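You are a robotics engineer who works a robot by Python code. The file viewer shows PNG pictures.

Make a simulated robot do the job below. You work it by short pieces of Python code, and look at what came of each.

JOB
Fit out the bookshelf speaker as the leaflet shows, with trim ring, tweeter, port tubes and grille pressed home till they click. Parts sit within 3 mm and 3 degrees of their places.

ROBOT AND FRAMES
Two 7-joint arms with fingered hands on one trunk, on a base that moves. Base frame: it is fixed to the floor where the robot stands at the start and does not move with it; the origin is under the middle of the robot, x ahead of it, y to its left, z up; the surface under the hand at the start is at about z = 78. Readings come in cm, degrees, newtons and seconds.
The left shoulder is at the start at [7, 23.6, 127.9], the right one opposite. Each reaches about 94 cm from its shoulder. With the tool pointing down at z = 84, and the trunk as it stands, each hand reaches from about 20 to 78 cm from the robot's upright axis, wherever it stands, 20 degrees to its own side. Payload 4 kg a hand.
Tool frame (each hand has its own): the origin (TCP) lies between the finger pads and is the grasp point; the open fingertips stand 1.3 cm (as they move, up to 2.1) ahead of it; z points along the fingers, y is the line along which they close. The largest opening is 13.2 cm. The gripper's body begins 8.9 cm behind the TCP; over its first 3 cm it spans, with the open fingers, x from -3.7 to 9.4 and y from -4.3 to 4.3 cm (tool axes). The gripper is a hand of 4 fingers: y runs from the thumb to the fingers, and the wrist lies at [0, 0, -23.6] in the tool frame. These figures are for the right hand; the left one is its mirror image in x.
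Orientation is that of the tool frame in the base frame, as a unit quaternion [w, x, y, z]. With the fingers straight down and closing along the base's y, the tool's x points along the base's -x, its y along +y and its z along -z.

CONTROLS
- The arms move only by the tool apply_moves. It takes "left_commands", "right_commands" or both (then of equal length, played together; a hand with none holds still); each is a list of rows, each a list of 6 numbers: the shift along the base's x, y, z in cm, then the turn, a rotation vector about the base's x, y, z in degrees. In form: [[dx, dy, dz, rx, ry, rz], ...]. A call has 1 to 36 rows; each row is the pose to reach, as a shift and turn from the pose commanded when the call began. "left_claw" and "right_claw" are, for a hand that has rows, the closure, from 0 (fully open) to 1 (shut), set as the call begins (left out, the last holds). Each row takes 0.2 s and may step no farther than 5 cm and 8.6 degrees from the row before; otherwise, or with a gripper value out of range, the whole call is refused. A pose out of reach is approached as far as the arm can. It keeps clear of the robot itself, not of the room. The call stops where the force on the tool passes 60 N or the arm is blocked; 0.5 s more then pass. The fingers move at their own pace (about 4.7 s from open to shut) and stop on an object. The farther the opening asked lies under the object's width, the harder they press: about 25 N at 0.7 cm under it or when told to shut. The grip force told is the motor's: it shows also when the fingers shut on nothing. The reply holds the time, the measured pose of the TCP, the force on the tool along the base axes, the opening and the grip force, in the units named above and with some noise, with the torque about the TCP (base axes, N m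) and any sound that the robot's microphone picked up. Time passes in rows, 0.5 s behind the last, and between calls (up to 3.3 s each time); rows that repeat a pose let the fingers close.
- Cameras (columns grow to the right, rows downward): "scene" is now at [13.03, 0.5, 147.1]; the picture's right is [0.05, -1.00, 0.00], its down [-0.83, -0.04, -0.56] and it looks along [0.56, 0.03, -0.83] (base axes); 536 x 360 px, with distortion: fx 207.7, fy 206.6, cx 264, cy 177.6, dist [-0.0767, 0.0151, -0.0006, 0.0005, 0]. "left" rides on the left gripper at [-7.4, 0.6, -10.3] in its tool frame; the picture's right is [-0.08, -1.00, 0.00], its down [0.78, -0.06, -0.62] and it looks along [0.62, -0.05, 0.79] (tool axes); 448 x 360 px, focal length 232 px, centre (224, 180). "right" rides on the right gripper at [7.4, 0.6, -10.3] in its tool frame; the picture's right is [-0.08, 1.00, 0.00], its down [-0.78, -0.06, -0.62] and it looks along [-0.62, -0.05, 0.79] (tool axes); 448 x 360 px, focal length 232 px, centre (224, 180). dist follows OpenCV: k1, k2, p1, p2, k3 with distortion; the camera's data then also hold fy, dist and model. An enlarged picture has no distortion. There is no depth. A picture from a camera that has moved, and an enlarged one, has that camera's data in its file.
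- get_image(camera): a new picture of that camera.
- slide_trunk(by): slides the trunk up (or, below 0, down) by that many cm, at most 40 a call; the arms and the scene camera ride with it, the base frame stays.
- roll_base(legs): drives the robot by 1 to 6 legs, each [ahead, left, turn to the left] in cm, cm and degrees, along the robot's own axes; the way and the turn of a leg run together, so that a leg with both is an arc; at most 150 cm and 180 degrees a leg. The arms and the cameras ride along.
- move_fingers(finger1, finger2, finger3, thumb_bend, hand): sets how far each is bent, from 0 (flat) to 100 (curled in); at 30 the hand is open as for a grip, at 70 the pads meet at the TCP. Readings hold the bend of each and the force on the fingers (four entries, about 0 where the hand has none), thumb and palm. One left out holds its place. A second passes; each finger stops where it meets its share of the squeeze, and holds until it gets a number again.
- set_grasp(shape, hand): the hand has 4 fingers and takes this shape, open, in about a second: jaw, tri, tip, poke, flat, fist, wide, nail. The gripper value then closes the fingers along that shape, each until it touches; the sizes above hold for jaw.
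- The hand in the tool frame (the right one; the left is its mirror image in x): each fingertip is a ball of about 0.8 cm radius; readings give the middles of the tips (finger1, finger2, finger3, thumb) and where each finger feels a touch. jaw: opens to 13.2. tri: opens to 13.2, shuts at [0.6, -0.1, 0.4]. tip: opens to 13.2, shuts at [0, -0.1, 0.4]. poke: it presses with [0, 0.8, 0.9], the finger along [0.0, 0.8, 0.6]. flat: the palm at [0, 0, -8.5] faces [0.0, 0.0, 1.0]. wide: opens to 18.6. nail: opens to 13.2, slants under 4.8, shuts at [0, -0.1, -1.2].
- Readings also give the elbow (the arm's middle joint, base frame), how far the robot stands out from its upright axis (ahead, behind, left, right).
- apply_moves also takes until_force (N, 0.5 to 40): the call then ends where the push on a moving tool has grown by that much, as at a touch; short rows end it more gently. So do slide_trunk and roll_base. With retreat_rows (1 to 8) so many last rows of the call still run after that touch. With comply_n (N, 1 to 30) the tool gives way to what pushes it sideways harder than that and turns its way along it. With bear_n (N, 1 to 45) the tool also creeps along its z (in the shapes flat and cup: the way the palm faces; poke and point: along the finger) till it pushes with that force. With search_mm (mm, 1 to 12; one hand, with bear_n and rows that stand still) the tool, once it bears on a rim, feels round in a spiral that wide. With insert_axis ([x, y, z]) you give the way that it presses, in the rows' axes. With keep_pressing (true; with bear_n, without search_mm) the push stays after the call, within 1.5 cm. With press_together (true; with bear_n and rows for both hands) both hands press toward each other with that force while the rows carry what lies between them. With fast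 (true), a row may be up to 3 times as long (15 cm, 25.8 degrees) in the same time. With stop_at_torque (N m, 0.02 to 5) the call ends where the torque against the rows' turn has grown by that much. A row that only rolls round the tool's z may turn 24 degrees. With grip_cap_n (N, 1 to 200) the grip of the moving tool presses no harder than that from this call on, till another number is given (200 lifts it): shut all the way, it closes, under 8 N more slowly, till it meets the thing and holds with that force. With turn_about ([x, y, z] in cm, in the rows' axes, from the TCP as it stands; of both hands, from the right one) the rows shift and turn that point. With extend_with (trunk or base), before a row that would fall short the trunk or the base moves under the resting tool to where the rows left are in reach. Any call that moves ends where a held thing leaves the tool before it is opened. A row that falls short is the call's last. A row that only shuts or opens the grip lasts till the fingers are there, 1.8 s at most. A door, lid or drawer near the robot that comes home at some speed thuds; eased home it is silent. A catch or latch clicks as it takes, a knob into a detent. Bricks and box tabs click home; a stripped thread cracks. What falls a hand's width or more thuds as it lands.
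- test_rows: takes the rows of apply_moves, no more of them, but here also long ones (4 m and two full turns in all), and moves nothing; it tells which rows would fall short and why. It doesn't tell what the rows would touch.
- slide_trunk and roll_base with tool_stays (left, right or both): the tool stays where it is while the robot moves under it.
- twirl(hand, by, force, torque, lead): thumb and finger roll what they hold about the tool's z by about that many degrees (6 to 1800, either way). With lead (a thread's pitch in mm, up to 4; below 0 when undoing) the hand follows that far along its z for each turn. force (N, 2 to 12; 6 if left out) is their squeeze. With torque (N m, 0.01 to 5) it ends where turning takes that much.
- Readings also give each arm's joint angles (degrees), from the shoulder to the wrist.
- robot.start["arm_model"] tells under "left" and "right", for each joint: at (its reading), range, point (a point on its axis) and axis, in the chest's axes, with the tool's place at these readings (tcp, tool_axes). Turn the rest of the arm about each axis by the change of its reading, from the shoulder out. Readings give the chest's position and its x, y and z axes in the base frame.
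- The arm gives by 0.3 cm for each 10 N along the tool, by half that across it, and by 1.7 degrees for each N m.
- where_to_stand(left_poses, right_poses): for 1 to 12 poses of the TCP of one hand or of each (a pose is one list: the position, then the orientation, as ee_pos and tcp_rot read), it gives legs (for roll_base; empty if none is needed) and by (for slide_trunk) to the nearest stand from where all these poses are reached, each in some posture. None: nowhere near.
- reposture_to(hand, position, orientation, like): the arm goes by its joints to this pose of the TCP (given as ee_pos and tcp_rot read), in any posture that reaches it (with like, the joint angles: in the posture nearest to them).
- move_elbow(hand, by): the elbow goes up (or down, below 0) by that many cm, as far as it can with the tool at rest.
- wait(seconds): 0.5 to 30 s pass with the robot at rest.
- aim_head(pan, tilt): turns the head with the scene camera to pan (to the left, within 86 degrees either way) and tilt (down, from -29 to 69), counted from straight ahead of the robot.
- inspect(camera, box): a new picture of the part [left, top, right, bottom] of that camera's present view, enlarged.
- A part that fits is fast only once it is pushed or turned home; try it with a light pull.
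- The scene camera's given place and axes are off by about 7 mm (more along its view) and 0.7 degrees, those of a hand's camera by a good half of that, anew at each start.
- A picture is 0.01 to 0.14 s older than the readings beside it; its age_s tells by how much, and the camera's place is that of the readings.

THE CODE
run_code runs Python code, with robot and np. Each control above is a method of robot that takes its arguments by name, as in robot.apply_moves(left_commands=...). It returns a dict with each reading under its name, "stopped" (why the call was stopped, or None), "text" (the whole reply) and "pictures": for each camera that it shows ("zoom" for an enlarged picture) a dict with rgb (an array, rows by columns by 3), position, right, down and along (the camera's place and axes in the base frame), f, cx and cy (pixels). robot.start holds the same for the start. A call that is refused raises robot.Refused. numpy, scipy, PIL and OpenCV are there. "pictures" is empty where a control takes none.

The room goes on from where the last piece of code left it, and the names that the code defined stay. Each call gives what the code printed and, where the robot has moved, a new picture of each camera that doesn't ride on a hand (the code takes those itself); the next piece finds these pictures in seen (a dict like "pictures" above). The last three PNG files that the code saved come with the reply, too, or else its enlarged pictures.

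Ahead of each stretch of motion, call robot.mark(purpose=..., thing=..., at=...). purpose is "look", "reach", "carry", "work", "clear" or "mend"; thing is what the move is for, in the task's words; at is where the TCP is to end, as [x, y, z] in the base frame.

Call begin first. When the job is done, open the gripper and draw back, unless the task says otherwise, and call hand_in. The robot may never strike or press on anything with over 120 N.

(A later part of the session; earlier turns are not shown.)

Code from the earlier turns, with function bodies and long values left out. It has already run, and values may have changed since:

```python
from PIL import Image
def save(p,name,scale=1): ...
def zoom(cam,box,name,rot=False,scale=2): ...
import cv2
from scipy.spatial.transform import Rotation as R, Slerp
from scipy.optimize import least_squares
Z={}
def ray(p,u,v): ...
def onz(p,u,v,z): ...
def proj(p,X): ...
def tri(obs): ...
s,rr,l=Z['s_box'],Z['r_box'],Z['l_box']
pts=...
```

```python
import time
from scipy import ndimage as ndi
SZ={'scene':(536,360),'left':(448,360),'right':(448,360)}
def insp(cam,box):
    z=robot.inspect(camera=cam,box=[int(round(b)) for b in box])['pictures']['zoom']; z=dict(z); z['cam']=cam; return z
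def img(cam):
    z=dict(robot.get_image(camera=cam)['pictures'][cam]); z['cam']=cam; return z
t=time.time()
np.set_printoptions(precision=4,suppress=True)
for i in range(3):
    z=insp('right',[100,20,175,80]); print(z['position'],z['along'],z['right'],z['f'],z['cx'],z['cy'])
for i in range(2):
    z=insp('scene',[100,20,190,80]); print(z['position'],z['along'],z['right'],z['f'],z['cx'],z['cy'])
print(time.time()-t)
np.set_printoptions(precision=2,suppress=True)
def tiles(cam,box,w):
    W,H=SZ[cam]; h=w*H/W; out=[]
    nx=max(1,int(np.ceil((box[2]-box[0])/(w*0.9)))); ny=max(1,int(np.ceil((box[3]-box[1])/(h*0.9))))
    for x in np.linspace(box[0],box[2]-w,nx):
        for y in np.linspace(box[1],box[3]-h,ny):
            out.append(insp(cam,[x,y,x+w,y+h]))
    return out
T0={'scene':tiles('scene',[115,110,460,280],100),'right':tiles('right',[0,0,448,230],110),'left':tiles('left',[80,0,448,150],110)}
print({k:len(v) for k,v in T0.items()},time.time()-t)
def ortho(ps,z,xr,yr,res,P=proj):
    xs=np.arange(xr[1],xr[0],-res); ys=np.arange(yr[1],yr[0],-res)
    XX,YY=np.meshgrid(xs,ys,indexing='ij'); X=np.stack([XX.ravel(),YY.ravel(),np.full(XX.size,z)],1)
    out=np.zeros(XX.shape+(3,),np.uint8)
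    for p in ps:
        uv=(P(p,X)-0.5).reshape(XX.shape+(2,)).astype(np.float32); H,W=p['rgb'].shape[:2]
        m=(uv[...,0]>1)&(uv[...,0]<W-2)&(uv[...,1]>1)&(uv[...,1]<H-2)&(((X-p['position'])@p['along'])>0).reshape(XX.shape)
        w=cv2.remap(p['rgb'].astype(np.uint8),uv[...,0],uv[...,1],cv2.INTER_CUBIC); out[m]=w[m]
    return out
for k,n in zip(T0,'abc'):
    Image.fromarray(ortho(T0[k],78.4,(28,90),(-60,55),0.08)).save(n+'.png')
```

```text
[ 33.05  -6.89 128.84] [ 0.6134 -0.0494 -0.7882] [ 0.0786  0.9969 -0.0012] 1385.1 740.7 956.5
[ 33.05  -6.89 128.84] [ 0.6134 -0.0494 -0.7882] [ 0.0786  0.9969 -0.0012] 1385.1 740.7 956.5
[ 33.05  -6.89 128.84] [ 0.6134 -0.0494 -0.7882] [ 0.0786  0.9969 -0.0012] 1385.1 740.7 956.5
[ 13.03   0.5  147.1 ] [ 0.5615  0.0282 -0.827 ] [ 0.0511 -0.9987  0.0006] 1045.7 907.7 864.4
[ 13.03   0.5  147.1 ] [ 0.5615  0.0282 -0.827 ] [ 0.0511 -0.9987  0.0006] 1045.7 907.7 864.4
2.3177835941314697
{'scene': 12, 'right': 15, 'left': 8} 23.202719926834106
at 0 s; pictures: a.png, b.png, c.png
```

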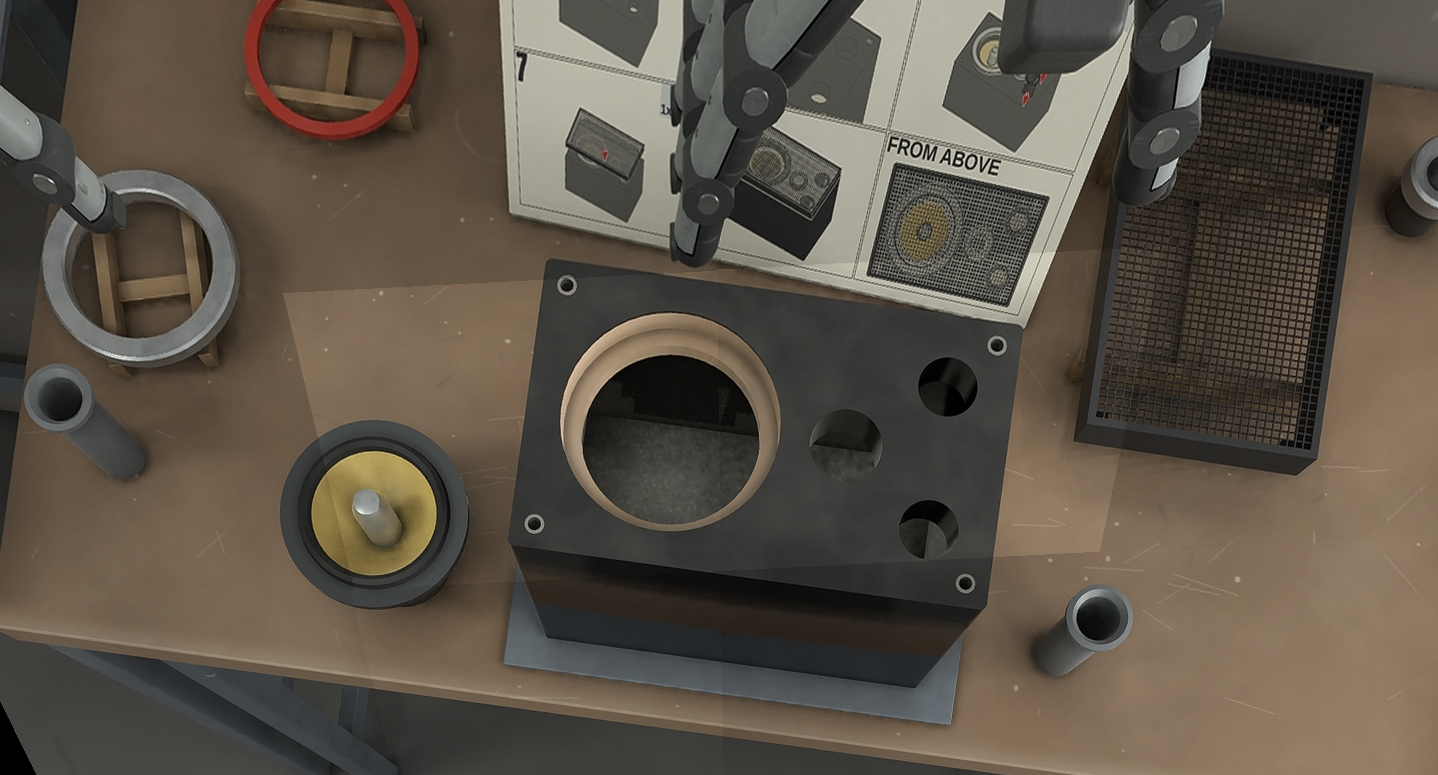

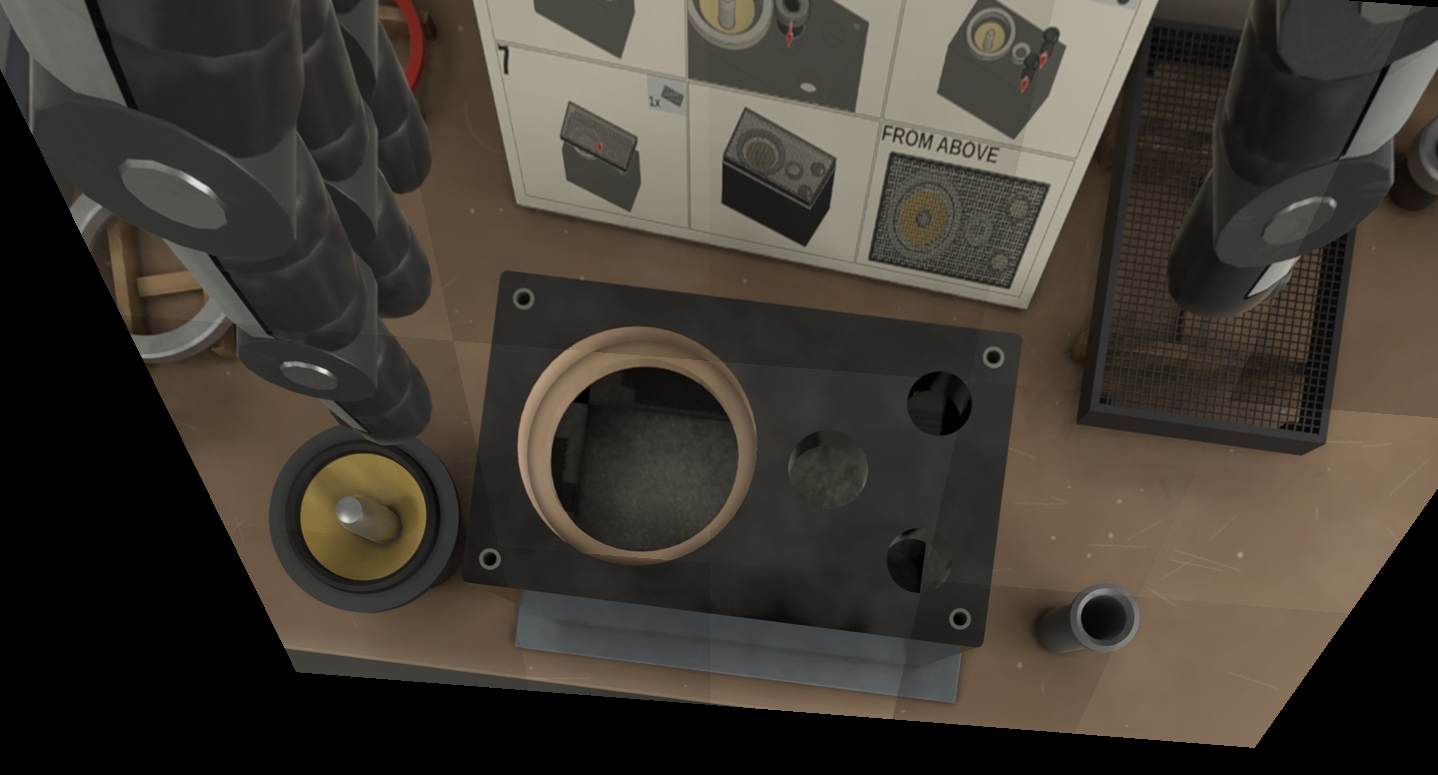

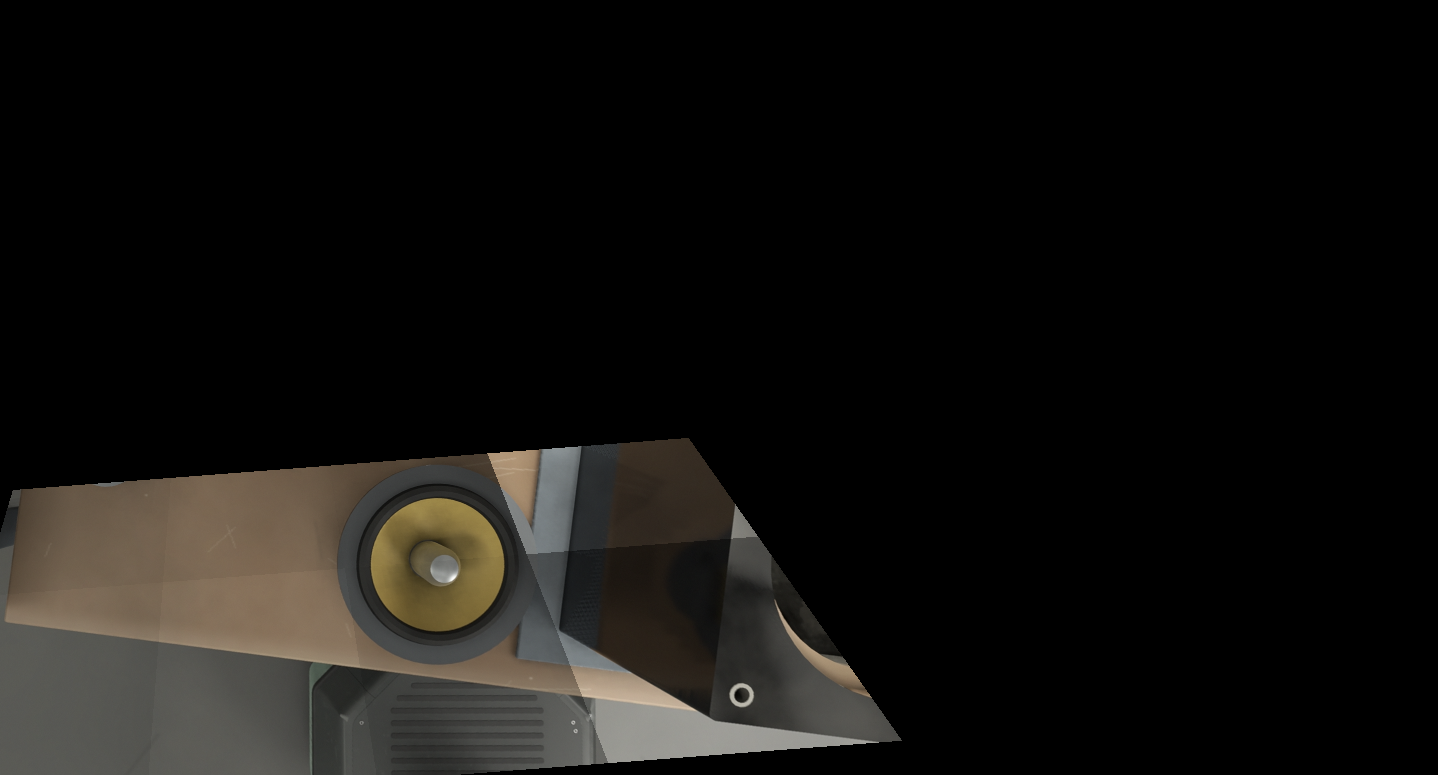

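```python
CAL={c:np.zeros(6) for c in SZ}   # rotvec (deg) and shift (cm) in the camera frame
def meta(p): return {k:v for k,v in p.items() if k!='rgb'}
def cor(p,cal=None):
    c=(cal or CAL)[p['cam']]; M=np.stack([p['right'],p['down'],p['along']],1)
    U,_,Vt=np.linalg.svd(M); M=U@Vt
    M2=M@R.from_rotvec(np.radians(c[:3])).as_matrix(); q=dict(p)
    q['position']=np.array(p['position'])+M@c[3:6]; q['right'],q['down'],q['along']=M2.T
    return q
def cproj(p,X): return proj(cor(p),X)
def patch(p,X,rad,res):
    n=int(round(rad/res)); g=np.arange(-n,n+1)*res
    XX,YY=np.meshgrid(X[0]-g,X[1]-g,indexing='ij'); P=np.stack([XX.ravel(),YY.ravel(),np.full(XX.size,X[2])],1)
    uv=(proj(p,P)-0.5).reshape(XX.shape+(2,)).astype(np.float32)
    return cv2.remap(p['rgb'].astype(np.float32),uv[...,0],uv[...,1],cv2.INTER_CUBIC,borderMode=cv2.BORDER_REPLICATE),XX,YY
def best(ps,X):
    b=None
    for p in ps:
        q=cor(p); u,v=proj(q,X)[0]; H,W=p['rgb'].shape[:2]; m=min(u,v,W-u,H-v)
        if b is None or m>b[0]: b=(m,p)
    return b[1] if b[0]>3 else None
def spot(p,X,rad=0.5,ring=False):
    q=cor(p); res=0.02; w,XX,YY=patch(q,X,rad+1.0,res); g=w.mean(2)
    D=np.hypot(XX-X[0],YY-X[1])
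    if ring:
        k=np.arange(-40,41)*res; rr_=np.hypot(*np.meshgrid(k,k)); K=((rr_>0.38)&(rr_<0.58)).astype(np.float32); K-=K.sum()/(rr_<0.8).sum()*(rr_<0.8)
        f=cv2.filter2D(g,-1,K)/np.abs(K).sum()*2
    else: f=ndi.gaussian_filter(g,0.1/res)-ndi.gaussian_filter(g,0.3/res)
    f2=np.where(D<rad,f,-1e9); i,j=np.unravel_index(np.argmax(f2),f.shape)
    di=0.5*(f[i-1,j]-f[i+1,j])/(f[i-1,j]-2*f[i,j]+f[i+1,j]-1e-9); dj=0.5*(f[i,j-1]-f[i,j+1])/(f[i,j-1]-2*f[i,j]+f[i,j+1]-1e-9)
    if abs(di)>1 or abs(dj)>1: return None,0,None
    Y=np.array([XX[i,j]-di*res,YY[i,j]-dj*res,X[2]])
    return proj(q,Y)[0],float(f[i,j]),Y
OBS=[]  # (name, meta, uv, stationkey)
o2w=lambda c,r_: np.array([90-0.08*r_,55-0.08*c,78.4])
SP=[((462,220),(472,211),None),((491,218),(501,209),None),((1115,524),(1119,501),None),((1138,513),(1142,490),None),((1049,559),(1053,537),None),((1107,559),(1111,535),None),((1087,578),(1091,555),None),((1238,579),(1240,555),None),((1016,688),(1020,665),None),((1325,500),(1327,475),None),((1049,420),(1053,399),None),((520,685),(531,667),(530,678)),((678,705),(686,686),None),((892,734),(897,712),None),((441,321),(450,309),None),((452,335),(462,322),None),((134,502),None,(146,495)),((375,298),None,None),((306,166),None,None),((340,177),None,None),((270,367),None,None),((449,34),None,None),((1124,749),(1126,725),None)]
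LM={}
for i,sp in enumerate(SP):
    for cam,cr in zip(('scene','right','left'),sp):
        if cr is None: continue
        X=o2w(*cr); p=best(T0[cam],X); uv,sc,Y=spot(p,X,0.4)
        print(i,cam,round(sc,1),Y,end=' | ')
        if sc>2: OBS.append((f't{i}',meta(p),uv,cam+'0')); LM.setdefault(f't{i}',Y[:2])
    print()
SK={'NL':((534,523),(490,559),(742,695)),'NR':((965,583),(960,619),None),'FL':((567,285),(524,298),None),'FR':((997,345),(994,357),None)}
for k,sp in SK.items():
    for cam,cr in zip(('scene','right','left'),sp):
        if cr is None: continue
        X=o2w(*cr); p=best(T0[cam],X); X=onz(p,*proj(p,X)[0],93.7); uv,sc,Y=spot(p,X,0.4,True); print(k,cam,sc,Y)
        OBS.append((k,meta(p),uv,cam+'0')); LM.setdefault(k,Y[:2])
```

```text
0 scene 23.4 [72.45 18.05 78.4 ] | 0 right 17.2 [73.16 17.25 78.4 ] | 
1 scene 15.2 [72.51 15.71 78.4 ] | 1 right 11.1 [73.26 14.97 78.4 ] | 
2 scene 25.9 [ 48.12 -34.31  78.4 ] | 2 right 17.7 [ 49.93 -34.51  78.4 ] | 
3 scene 12.1 [ 48.98 -36.11  78.4 ] | 3 right 8.3 [ 50.82 -36.32  78.4 ] | 
4 scene 25.8 [ 45.23 -28.99  78.4 ] | 4 right 18.0 [ 47.01 -29.23  78.4 ] | 
5 scene 27.5 [ 45.37 -33.6   78.4 ] | 5 right 20.2 [ 47.19 -33.82  78.4 ] | 
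6 scene 22.7 [ 43.76 -31.85  78.4 ] | 6 right 16.0 [ 45.58 -32.08  78.4 ] | 
7 scene 31.8 [ 43.7  -43.98  78.4 ] | 7 right 26.1 [ 45.65 -44.2   78.4 ] | 
8 scene 25.9 [ 34.99 -26.25  78.4 ] | 8 right 19.2 [ 36.83 -26.55  78.4 ] | 
9 scene 0 None | 9 right 0 None | 
10 scene 0 None | 10 right 0 None | 
11 scene 12.4 [35.12 13.46 78.4 ] | 11 right 9.4 [36.61 12.53 78.4 ] | 11 left 9.8 [35.77 12.56 78.4 ] | 
12 scene 12.8 [33.55  0.84 78.4 ] | 12 right 9.7 [35.18  0.18 78.4 ] | 
13 scene 0 None | 13 right 0 None | 
14 scene 9.7 [64.3  19.37 78.4 ] | 14 right 0 None | 
15 scene 0 None | 15 right 0 None | 
16 scene 9.0 [50.07 44.26 78.4 ] | 16 left 6.6 [50.42 43.34 78.4 ] | 
17 scene 10.0 [66.1  25.13 78.4 ] | 
18 scene 0 None | 
19 scene 0 None | 
20 scene 0.7 [60.96 33.57 78.4 ] | 
21 scene 18.3 [87.32 18.94 78.4 ] | 
22 scene 10.3 [ 29.99 -34.81  78.4 ] | 22 right 7.2 [ 31.96 -35.1   78.4 ] | 
NL scene 77.86676788330078 [40.31  9.66 93.7 ]
NL right 62.596195220947266 [41.59  8.95 93.7 ]
NL left 107.66520690917969 [40.88  8.87 93.7 ]
NR scene 80.07879638671875 [ 36.61 -17.15  93.7 ]
NR right 54.546382904052734 [ 38.26 -17.26  93.7 ]
FL scene 56.33283233642578 [55.18  7.62 93.7 ]
FL right 47.279972076416016 [56.1   7.07 93.7 ]
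FR scene 75.14679718017578 [ 51.4  -19.12  93.7 ]
FR right 51.085365295410156 [ 52.85 -19.12  93.7 ]
at 0 s; pictures: none, as the robot has not moved
```

```python
CAMS=['scene','left','right']
PRI={'scene':np.array([.5,.5,.5,.45,.45,.7]),'left':np.array([.3,.3,.3,.25,.25,.4]),'right':np.array([.3,.3,.3,.25,.25,.4])}
ZZ={'t':78.2,'s':93.7}; ZPRI={'t':(78,0.5),'s':(93.7,3)}
STN={}
EXTRA=[]  # functions (cal,zz,lm)->residual list
def cor(p,cal=None):
    c=(cal or CAL)[p['cam']]+(STN.get(p.get('st'),0) if cal is None else 0); M=np.stack([p['right'],p['down'],p['along']],1)
    U,_,Vt=np.linalg.svd(M); M=U@Vt
    M2=M@R.from_rotvec(np.radians(c[:3])).as_matrix(); q=dict(p)
    q['position']=np.array(p['position'])+M@c[3:6]; q['right'],q['down'],q['along']=M2.T
    return q
def ba(verbose=True,sa=0.0004,ss=(0.06,0.03)):
    from collections import Counter
    cnt=Counter(o[0] for o in OBS); obs=[o for o in OBS]; names=sorted(cnt); sts=sorted({o[3] for o in obs})
    Ms=[];Os=[];Ds=[]
    for n,p,uv,st in obs:
        M=np.stack([p['right'],p['down'],p['along']],1); U,_,Vt=np.linalg.svd(M); Ms.append(U@Vt); Os.append(p['position'])
        d=ray(p,*uv)[1]; d=np.linalg.solve(M,d); Ds.append(d/np.linalg.norm(d))
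    Ms,Os,Ds=map(np.array,(Ms,Os,Ds)); ci=np.array([CAMS.index(o[1]['cam']) for o in obs]); si=np.array([sts.index(o[3]) for o in obs]); li=np.array([names.index(o[0]) for o in obs])
    ist=np.array([n[0]=='t' for n in names]); ns=len(sts)
    x0=np.concatenate([np.concatenate([CAL[c] for c in CAMS]),[ZZ['t'],ZZ['s']],np.concatenate([STN.get(s,np.zeros(6)) for s in sts]),np.concatenate([LM[n] for n in names])])
    sp=np.array([ss[0]]*3+[ss[1]]*3)
    def f(x,parts=False):
        cal=x[:18].reshape(3,6); st=x[20:20+6*ns].reshape(ns,6); lm=x[20+6*ns:].reshape(-1,2)
        X=np.c_[lm,np.where(ist,x[18],x[19])][li]; c=cal[ci]+st[si]
        v=np.einsum('nij,ni->nj',Ms,X-Os)-c[:,3:]; v=R.from_rotvec(-np.radians(c[:,:3])).apply(v); dist=np.linalg.norm(v,axis=1,keepdims=True); v/=dist
        e=(v-Ds)/np.hypot(sa*0.7,0.012/dist); en=np.linalg.norm(e,axis=1,keepdims=True)
        if parts: return en[:,0]
        e=e*np.sqrt(9*np.log1p(en**2/9))/(en+1e-12)
        r_=[e.ravel(),(cal/np.array([PRI[c] for c in CAMS])).ravel(),[(x[18]-ZPRI['t'][0])/ZPRI['t'][1],(x[19]-ZPRI['s'][0])/ZPRI['s'][1]],(st/sp).ravel()]
        for g in EXTRA: r_.append(np.ravel(g(dict(zip(CAMS,cal)),{'t':x[18],'s':x[19]},dict(zip(names,lm)))))
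        return np.concatenate(r_)
    sol=least_squares(f,x0,method='lm'); x=sol.x; cov=np.linalg.pinv(sol.jac.T@sol.jac); sd=np.sqrt(np.diag(cov))
    for i,c in enumerate(CAMS): CAL[c]=x[6*i:6*i+6]
    ZZ['t'],ZZ['s']=x[18:20]
    for i,s_ in enumerate(sts): STN[s_]=x[20+6*i:26+6*i]
    for i,n in enumerate(names): LM[n]=x[20+6*ns+2*i:22+6*ns+2*i]
    en=f(x,True)
    if verbose:
        for i,c in enumerate(CAMS): print(c,CAL[c],'+-',sd[6*i:6*i+6])
        print('z',x[18:20],sd[18:20],'n',len(obs),'median res',np.median(en).round(2),'outliers',[(o[0],o[3],round(e,1)) for o,e in zip(obs,en) if e>4])
        for n in names:
            if n[0]!='t': i=names.index(n); print(n,LM[n],sd[20+6*ns+2*i:22+6*ns+2*i])
    return en
for cam in T0:
    for p in T0[cam]: p['st']=cam+'0'
for k,p in Z.items(): p['cam']={'s':'scene','r':'right','l':'left'}[k[0]]; p['st']=p['cam']+'0'
en=ba()
for a,b in(('NL','NR'),('FL','FR'),('NL','FL'),('NR','FR'),('NL','FR'),('NR','FL')): print(a,b,np.linalg.norm(LM[a]-LM[b]))
O=ortho(T0['scene'],ZZ['t'],(25,98),(-70,56),0.04,cproj); g=O.astype(np.float32).mean(2)
f=ndi.gaussian_filter(g,2.5)-ndi.gaussian_filter(g,7.5)
hs=cv2.cvtColor(O,cv2.COLOR_RGB2HSV); m=(hs[...,0]>8)&(hs[...,0]<20)&(hs[...,1]>50)&(hs[...,1]<115)&(hs[...,2]>70)
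m=ndi.uniform_filter(m.astype(float),41)>0.93
gs=ndi.gaussian_filter(g,3); Hxx=np.gradient(np.gradient(gs,axis=0),axis=0); Hyy=np.gradient(np.gradient(gs,axis=1),axis=1); Hxy=np.gradient(np.gradient(gs,axis=0),axis=1)
rnd=4*(Hxx*Hyy-Hxy**2)/((Hxx+Hyy)**2+1e-9)
pk=np.argwhere((f==ndi.maximum_filter(f,25))&(f>4)&m&(rnd>0.75))
V=O.copy(); CAND=[]
for i,j in pk:
    X=np.array([98-0.04*i,56-0.04*j]); CAND.append(X); cv2.circle(V,(int(j),int(i)),16,(0,255,0),2); cv2.putText(V,str(len(CAND)-1),(int(j)+16,int(i)),0,1.1,(0,255,255),2)
Image.fromarray(V).resize((V.shape[1]//2,V.shape[0]//2),Image.LANCZOS).save('a.png')
```

```text
scene [ 0.19  0.19 -0.58 -0.01 -0.47  0.97] +- [0.14 0.18 0.18 0.22 0.21 0.36]
left [ 0.16 -0.18 -0.1  -0.08 -0.24  0.19] +- [0.19 0.23 0.2  0.22 0.21 0.24]
right [-0.03  0.25  0.16 -0.13 -0.16 -0.79] +- [0.14 0.17 0.18 0.21 0.19 0.24]
z [78.33 93.64] [0.35 0.26] n 39 median res 0.12 outliers []
FL [55.96  7.46] [0.24 0.2 ]
FR [ 52.56 -19.19] [0.26 0.29]
NL [41.16  9.38] [0.21 0.19]
NR [ 37.76 -17.3 ] [0.23 0.27]
NL NR 26.89209681095143
FL FR 26.872146688756622
NL FL 14.925490412096153
NR FR 14.924848820491261
NL FR 30.757657125826466
NR FL 30.737349343079185
at 0 s; pictures: a.png
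```

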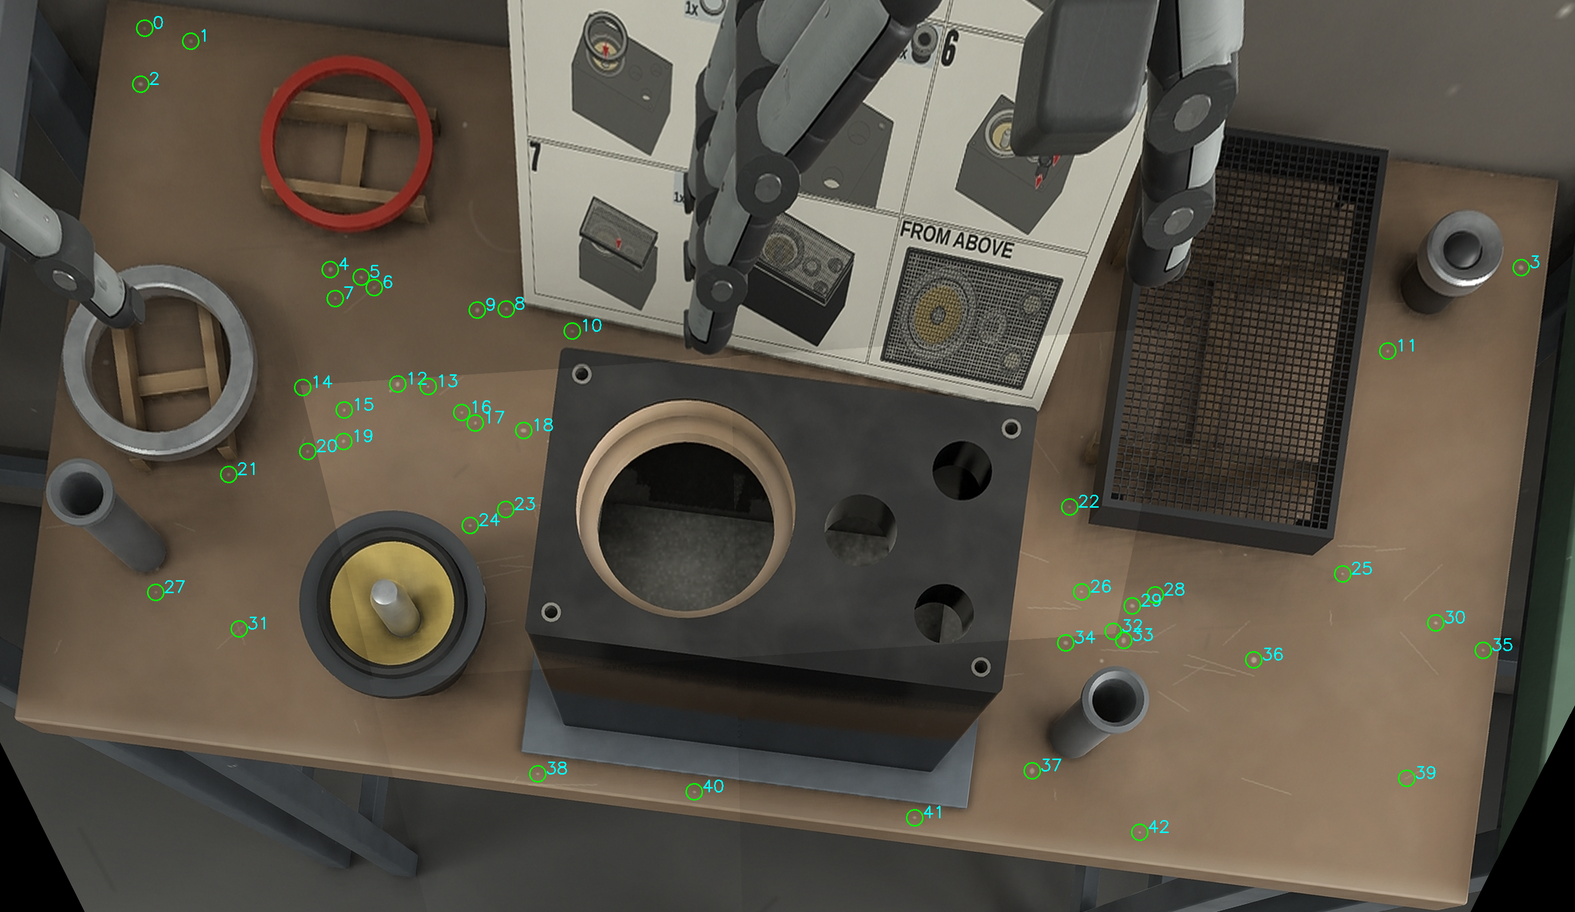

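```python
OBS[:]=[o for o in OBS if o[0][0]!='t']
for k in list(LM):
    if k[0]=='t': del LM[k]
for i,X in enumerate(CAND):
    if i in (6,7,13,14,23,24,31,32,39): continue
    X=np.r_[X,ZZ['t']]
    for cam in CAMS:
        p=best(T0[cam],X)
        if p is None: continue
        uv,sc,Y=spot(p,X,0.25)
        if sc>2.5 and np.linalg.norm(Y-X)<0.15:
            OBS.append((f't{i}',meta(p),uv,cam+'0')); LM.setdefault(f't{i}',Y[:2])
en=ba()
def circ(c,r_,a): return np.stack([c[0]+r_*np.cos(a),c[1]+r_*np.sin(a),np.full(np.shape(r_*a),c[2])],-1)
def edges(p,c,r_,w=0.25,ang=(0,360),n=90,pol=0,ch=None,sig=1.0):
    q=cor(p); a=np.radians(np.linspace(ang[0],ang[1],n,endpoint=False)); t=np.linspace(-w,w,61)
    P=circ(c,r_+t[None,:],a[:,None]); uv=proj(q,P.reshape(-1,3)).reshape(n,61,2); H,W=p['rgb'].shape[:2]
    I=cv2.GaussianBlur(p['rgb'].astype(np.float32),(0,0),sig)
    s_=np.stack([ndi.map_coordinates(I[...,k],[uv[...,1]-.5,uv[...,0]-.5],order=3,mode='nearest') for k in range(3)],-1)
    g=np.gradient(s_,axis=1)
    if pol==0: g=np.linalg.norm(g,axis=2)
    else: g=pol*(g@(np.ones(3)/3 if ch is None else np.array(ch,float)))
    out=[]
    for i in range(n):
        j=np.argmax(g[i])
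        if 1<j<59 and 2<uv[i,j,0]<W-2 and 2<uv[i,j,1]<H-2 and g[i,j]>0: out.append(np.r_[uv[i,j],g[i,j]])
    return np.array(out).reshape(-1,3)
def rays(p,uv):
    q=cor(p); uv=np.atleast_2d(uv)
    if q.get('dist') is not None: return q['position'],np.array([ray(q,*u[:2])[1] for u in uv])
    d=q['along']+((uv[:,0]-q['cx'])/q['f'])[:,None]*q['right']+((uv[:,1]-q['cy'])/q['f'])[:,None]*q['down']
    return q['position'],d/np.linalg.norm(d,axis=1,keepdims=True)
def back(p,uv,z):
    o,d=rays(p,uv); return o+d*((z-o[2])/d[:,2])[:,None]
def fitc(sets,c,r_,fz=False,fr=False,s0=0.03):
    rs=[rays(p,uv) for p,uv in sets]
    def f(x):
        z=c[2] if fz else x[2]; rad=r_ if fr else x[3]
        return np.concatenate([np.hypot(*((o+d*((z-o[2])/d[:,2])[:,None])[:,:2]-x[:2]).T)-rad for o,d in rs])
    sol=least_squares(f,np.r_[c,r_],loss='soft_l1',f_scale=s0*2); sol=least_squares(f,sol.x,loss='cauchy',f_scale=s0); x=sol.x; e=f(x)
    return np.r_[x[:2],c[2] if fz else x[2]],(r_ if fr else x[3]),(round(float(np.median(abs(e))),3),int((abs(e)<0.05).sum()),len(e))
def meas(ps,c,r_,fz=False,fr=False,ws=(0.3,0.15,0.1),ang=None,**kw):
    c=np.array(c,float)
    for w in ws:
        sets=[(p,edges(p,c,r_,w,ang=(ang[i] if ang else (0,360)),**kw)) for i,p in enumerate(ps)]; c,r_,e=fitc(sets,c,r_,fz,fr)
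    return c,r_,e
def show(p,name,circles=(),pts=(),lines=(),scale=2):
    I=np.array(Image.fromarray(p['rgb'].astype(np.uint8)).resize((int(p['rgb'].shape[1]*scale),int(p['rgb'].shape[0]*scale)),Image.LANCZOS))
    for c,r_ in circles:
        for u,v in cproj(p,circ(c,r_,np.linspace(0,2*np.pi,72,endpoint=False)))*scale-.5: cv2.circle(I,(int(round(u)),int(round(v))),1,(0,255,0),-1)
    for X in pts:
        u,v=cproj(p,X)[0]*scale-.5; cv2.drawMarker(I,(int(round(u)),int(round(v))),(0,255,255),0,12,1)
    for a,b in lines:
        for u,v in cproj(p,np.linspace(a,b,50))*scale-.5:
            if abs(u)<1e4 and abs(v)<1e4: cv2.circle(I,(int(round(u)),int(round(v))),1,(255,255,0),-1)
    if name: Image.fromarray(I).save(name)
    return I
def hand(p,pp,z,sc=2):
    uv=np.array(pp,float)/sc; P=back(p,uv,z); c=P.mean(0); return fitc([(p,uv)],c,np.linalg.norm(P-c,axis=1).mean(),fz=True,s0=0.2)
def look(cam,X,rad,st=None,base=None):
    b=base or img(cam); b['st']=st; W,H=SZ[cam]
    X=np.array(X,float); uv=cproj(b,circ(X,rad,np.linspace(0,6.28,24))); lo=uv.min(0); hi=uv.max(0); c=(lo+hi)/2
    w=max(hi[0]-lo[0],(hi[1]-lo[1])*W/H,W/6.2); w=min(w,W); h=w*H/W
    x=np.clip(c[0]-w/2,0,W-w); y=np.clip(c[1]-h/2,0,H-h)
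    p=insp(cam,[x,y,x+w,y+h]); p['st']=st; return p
zs=ZZ['s']
# woofer
c,r_,e=hand(Z['s_woof'],[(217,380),(590,63),(862,280),(490,625),(330,165),(760,520)],83.5)
rw=look('right',c,7,'right0')
ps=[Z['s_woof'],Z['l_box'],rw]
c,r_,e=fitc([(Z['s_woof'],np.array([(326,370),(575,148),(755,295),(505,520)])/2),(Z['l_box'],np.array([(105,290),(265,113),(381,235),(220,413)])/2)],c,4.5,s0=.2)
print('cone',*meas(ps,c,r_)); cw,rw_,_=meas(ps,c,r_)
print('flange',*meas(ps,cw+[0,0,0.0],6.7))
print('plug top',*fitc([(Z['s_woof'],np.array([(481,298),(528,255),(568,288),(520,331)])/2),(Z['l_box'],np.array([(222,289),(255,253),(281,282),(247,318)])/2)],c+[0,0,2],0.9,s0=.2))
c,r_,e=hand(Z['s_hole'],[(167,360),(525,63),(879,370),(530,667)],zs); 
print('recess top',*meas([Z['s_hole'],Z['r_box']],c,r_,fz=True))
print('shelf outer', hand(Z['s_hole'],[(183,340),(300,166),(525,103),(740,182),(850,290)],zs-1.2))
print('shelf inner', hand(Z['s_hole'],[(231,400),(525,147),(808,420),(520,644)],zs-1.2))
for z in (80.3,80.8):
    print('gasket',hand(Z['s_gask'],[(214,380),(540,158),(795,320),(470,558)],z),hand(Z['s_gask'],[(255,375),(535,185),(754,325),(475,528)],z))
for z in (81,81.6):
    print('trim',hand(Z['s_trim'],[(197,400),(600,107),(840,280),(450,580)],z),hand(Z['s_trim'],[(272,390),(585,160),(763,290),(460,520)],z))
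```

```text
scene [ 0.2   0.19 -0.58 -0.01 -0.46  0.98] +- [0.12 0.16 0.17 0.21 0.2  0.35]
left [ 0.18 -0.18 -0.1  -0.08 -0.24  0.19] +- [0.17 0.22 0.2  0.22 0.21 0.23]
right [-0.04  0.26  0.16 -0.13 -0.16 -0.79] +- [0.12 0.15 0.17 0.21 0.19 0.24]
z [78.33 93.64] [0.34 0.25] n 66 median res 0.13 outliers []
FL [55.97  7.47] [0.23 0.2 ]
FR [ 52.57 -19.19] [0.25 0.28]
NL [41.17  9.38] [0.2  0.19]
NR [ 37.77 -17.3 ] [0.22 0.26]
cone [46.28 22.32 84.95] 4.477688246381872 (0.013, 265, 270)
flange [46.28 22.32 84.92] 6.72555204193795 (0.007, 234, 248)
plug top [46.28 22.33 86.47] 0.9196796181563949 (0.023, 8, 8)
recess top [47.59  1.03 93.64] 6.7919811466284274 (0.014, 156, 178)
shelf outer (array([47.49,  1.  , 92.44]), np.float64(6.77587302096002), (0.069, 2, 5))
shelf inner (array([47.5 ,  1.07, 92.44]), np.float64(5.63586433475929), (0.024, 4, 4))
gasket (array([84.6 , 27.52, 80.3 ]), np.float64(6.67375583784376), (0.007, 4, 4)) (array([84.58, 27.53, 80.3 ]), np.float64(5.727527651991202), (0.002, 4, 4))
gasket (array([84.07, 27.32, 80.8 ]), np.float64(6.6233876821503666), (0.007, 4, 4)) (array([84.05, 27.32, 80.8 ]), np.float64(5.6843009144077286), (0.002, 4, 4))
trim (array([67.09, 41.69, 81.  ]), np.float64(7.322115672266931), (0.024, 4, 4)) (array([67.05, 41.74, 81.  ]), np.float64(5.585453285492855), (0.028, 4, 4))
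trim (array([66.61, 41.31, 81.6 ]), np.float64(7.255093814103851), (0.024, 4, 4)) (array([66.57, 41.36, 81.6 ]), np.float64(5.534327692874025), (0.027, 4, 4))
at 0 s; pictures: 064_zoom.png
```

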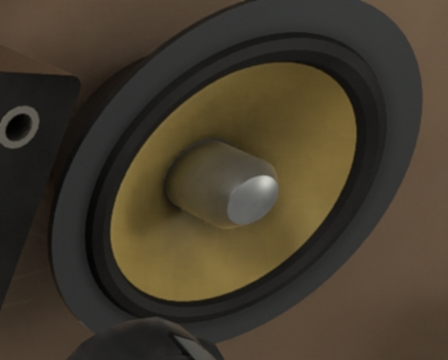

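```python
def mont(ims,name,cols=2):
    h=max(i.shape[0] for i in ims); w=max(i.shape[1] for i in ims); rows=(len(ims)+cols-1)//cols
    M=np.zeros((h*rows,w*cols,3),np.uint8)
    for k,i in enumerate(ims): M[k//cols*h:k//cols*h+i.shape[0],k%cols*w:k%cols*w+i.shape[1]]=i
    Image.fromarray(M).save(name)
bs=img('scene'); br=img('right')
Z['s_t2']=look('scene',[39,-30,83],5,'scene0',bs); Z['r_t2']=look('right',[39,-30,83],5,'right0',br)
Z['s_tw']=look('scene',[75.5,-58,81],5,'scene0',bs); Z['r_tw']=look('right',[75.5,-58,81],5,'right0',br)
mont([show(Z[k],None,scale=1.5) for k in('s_t2','r_t2','s_tw','r_tw')],'a.png')
Z['s_gr']=look('scene',[65,-40,83],17,'scene0',bs); Z['r_gr']=look('right',[65,-40,83],17,'right0',br)
show(Z['s_gr'],'b.png',scale=3); show(Z['r_gr'],'c.png',scale=3)
Z['s_t1']=look('scene',[54,44.6,83],5,'scene0',bs)
```

```text
at 0 s; pictures: a.png, b.png, c.png
```

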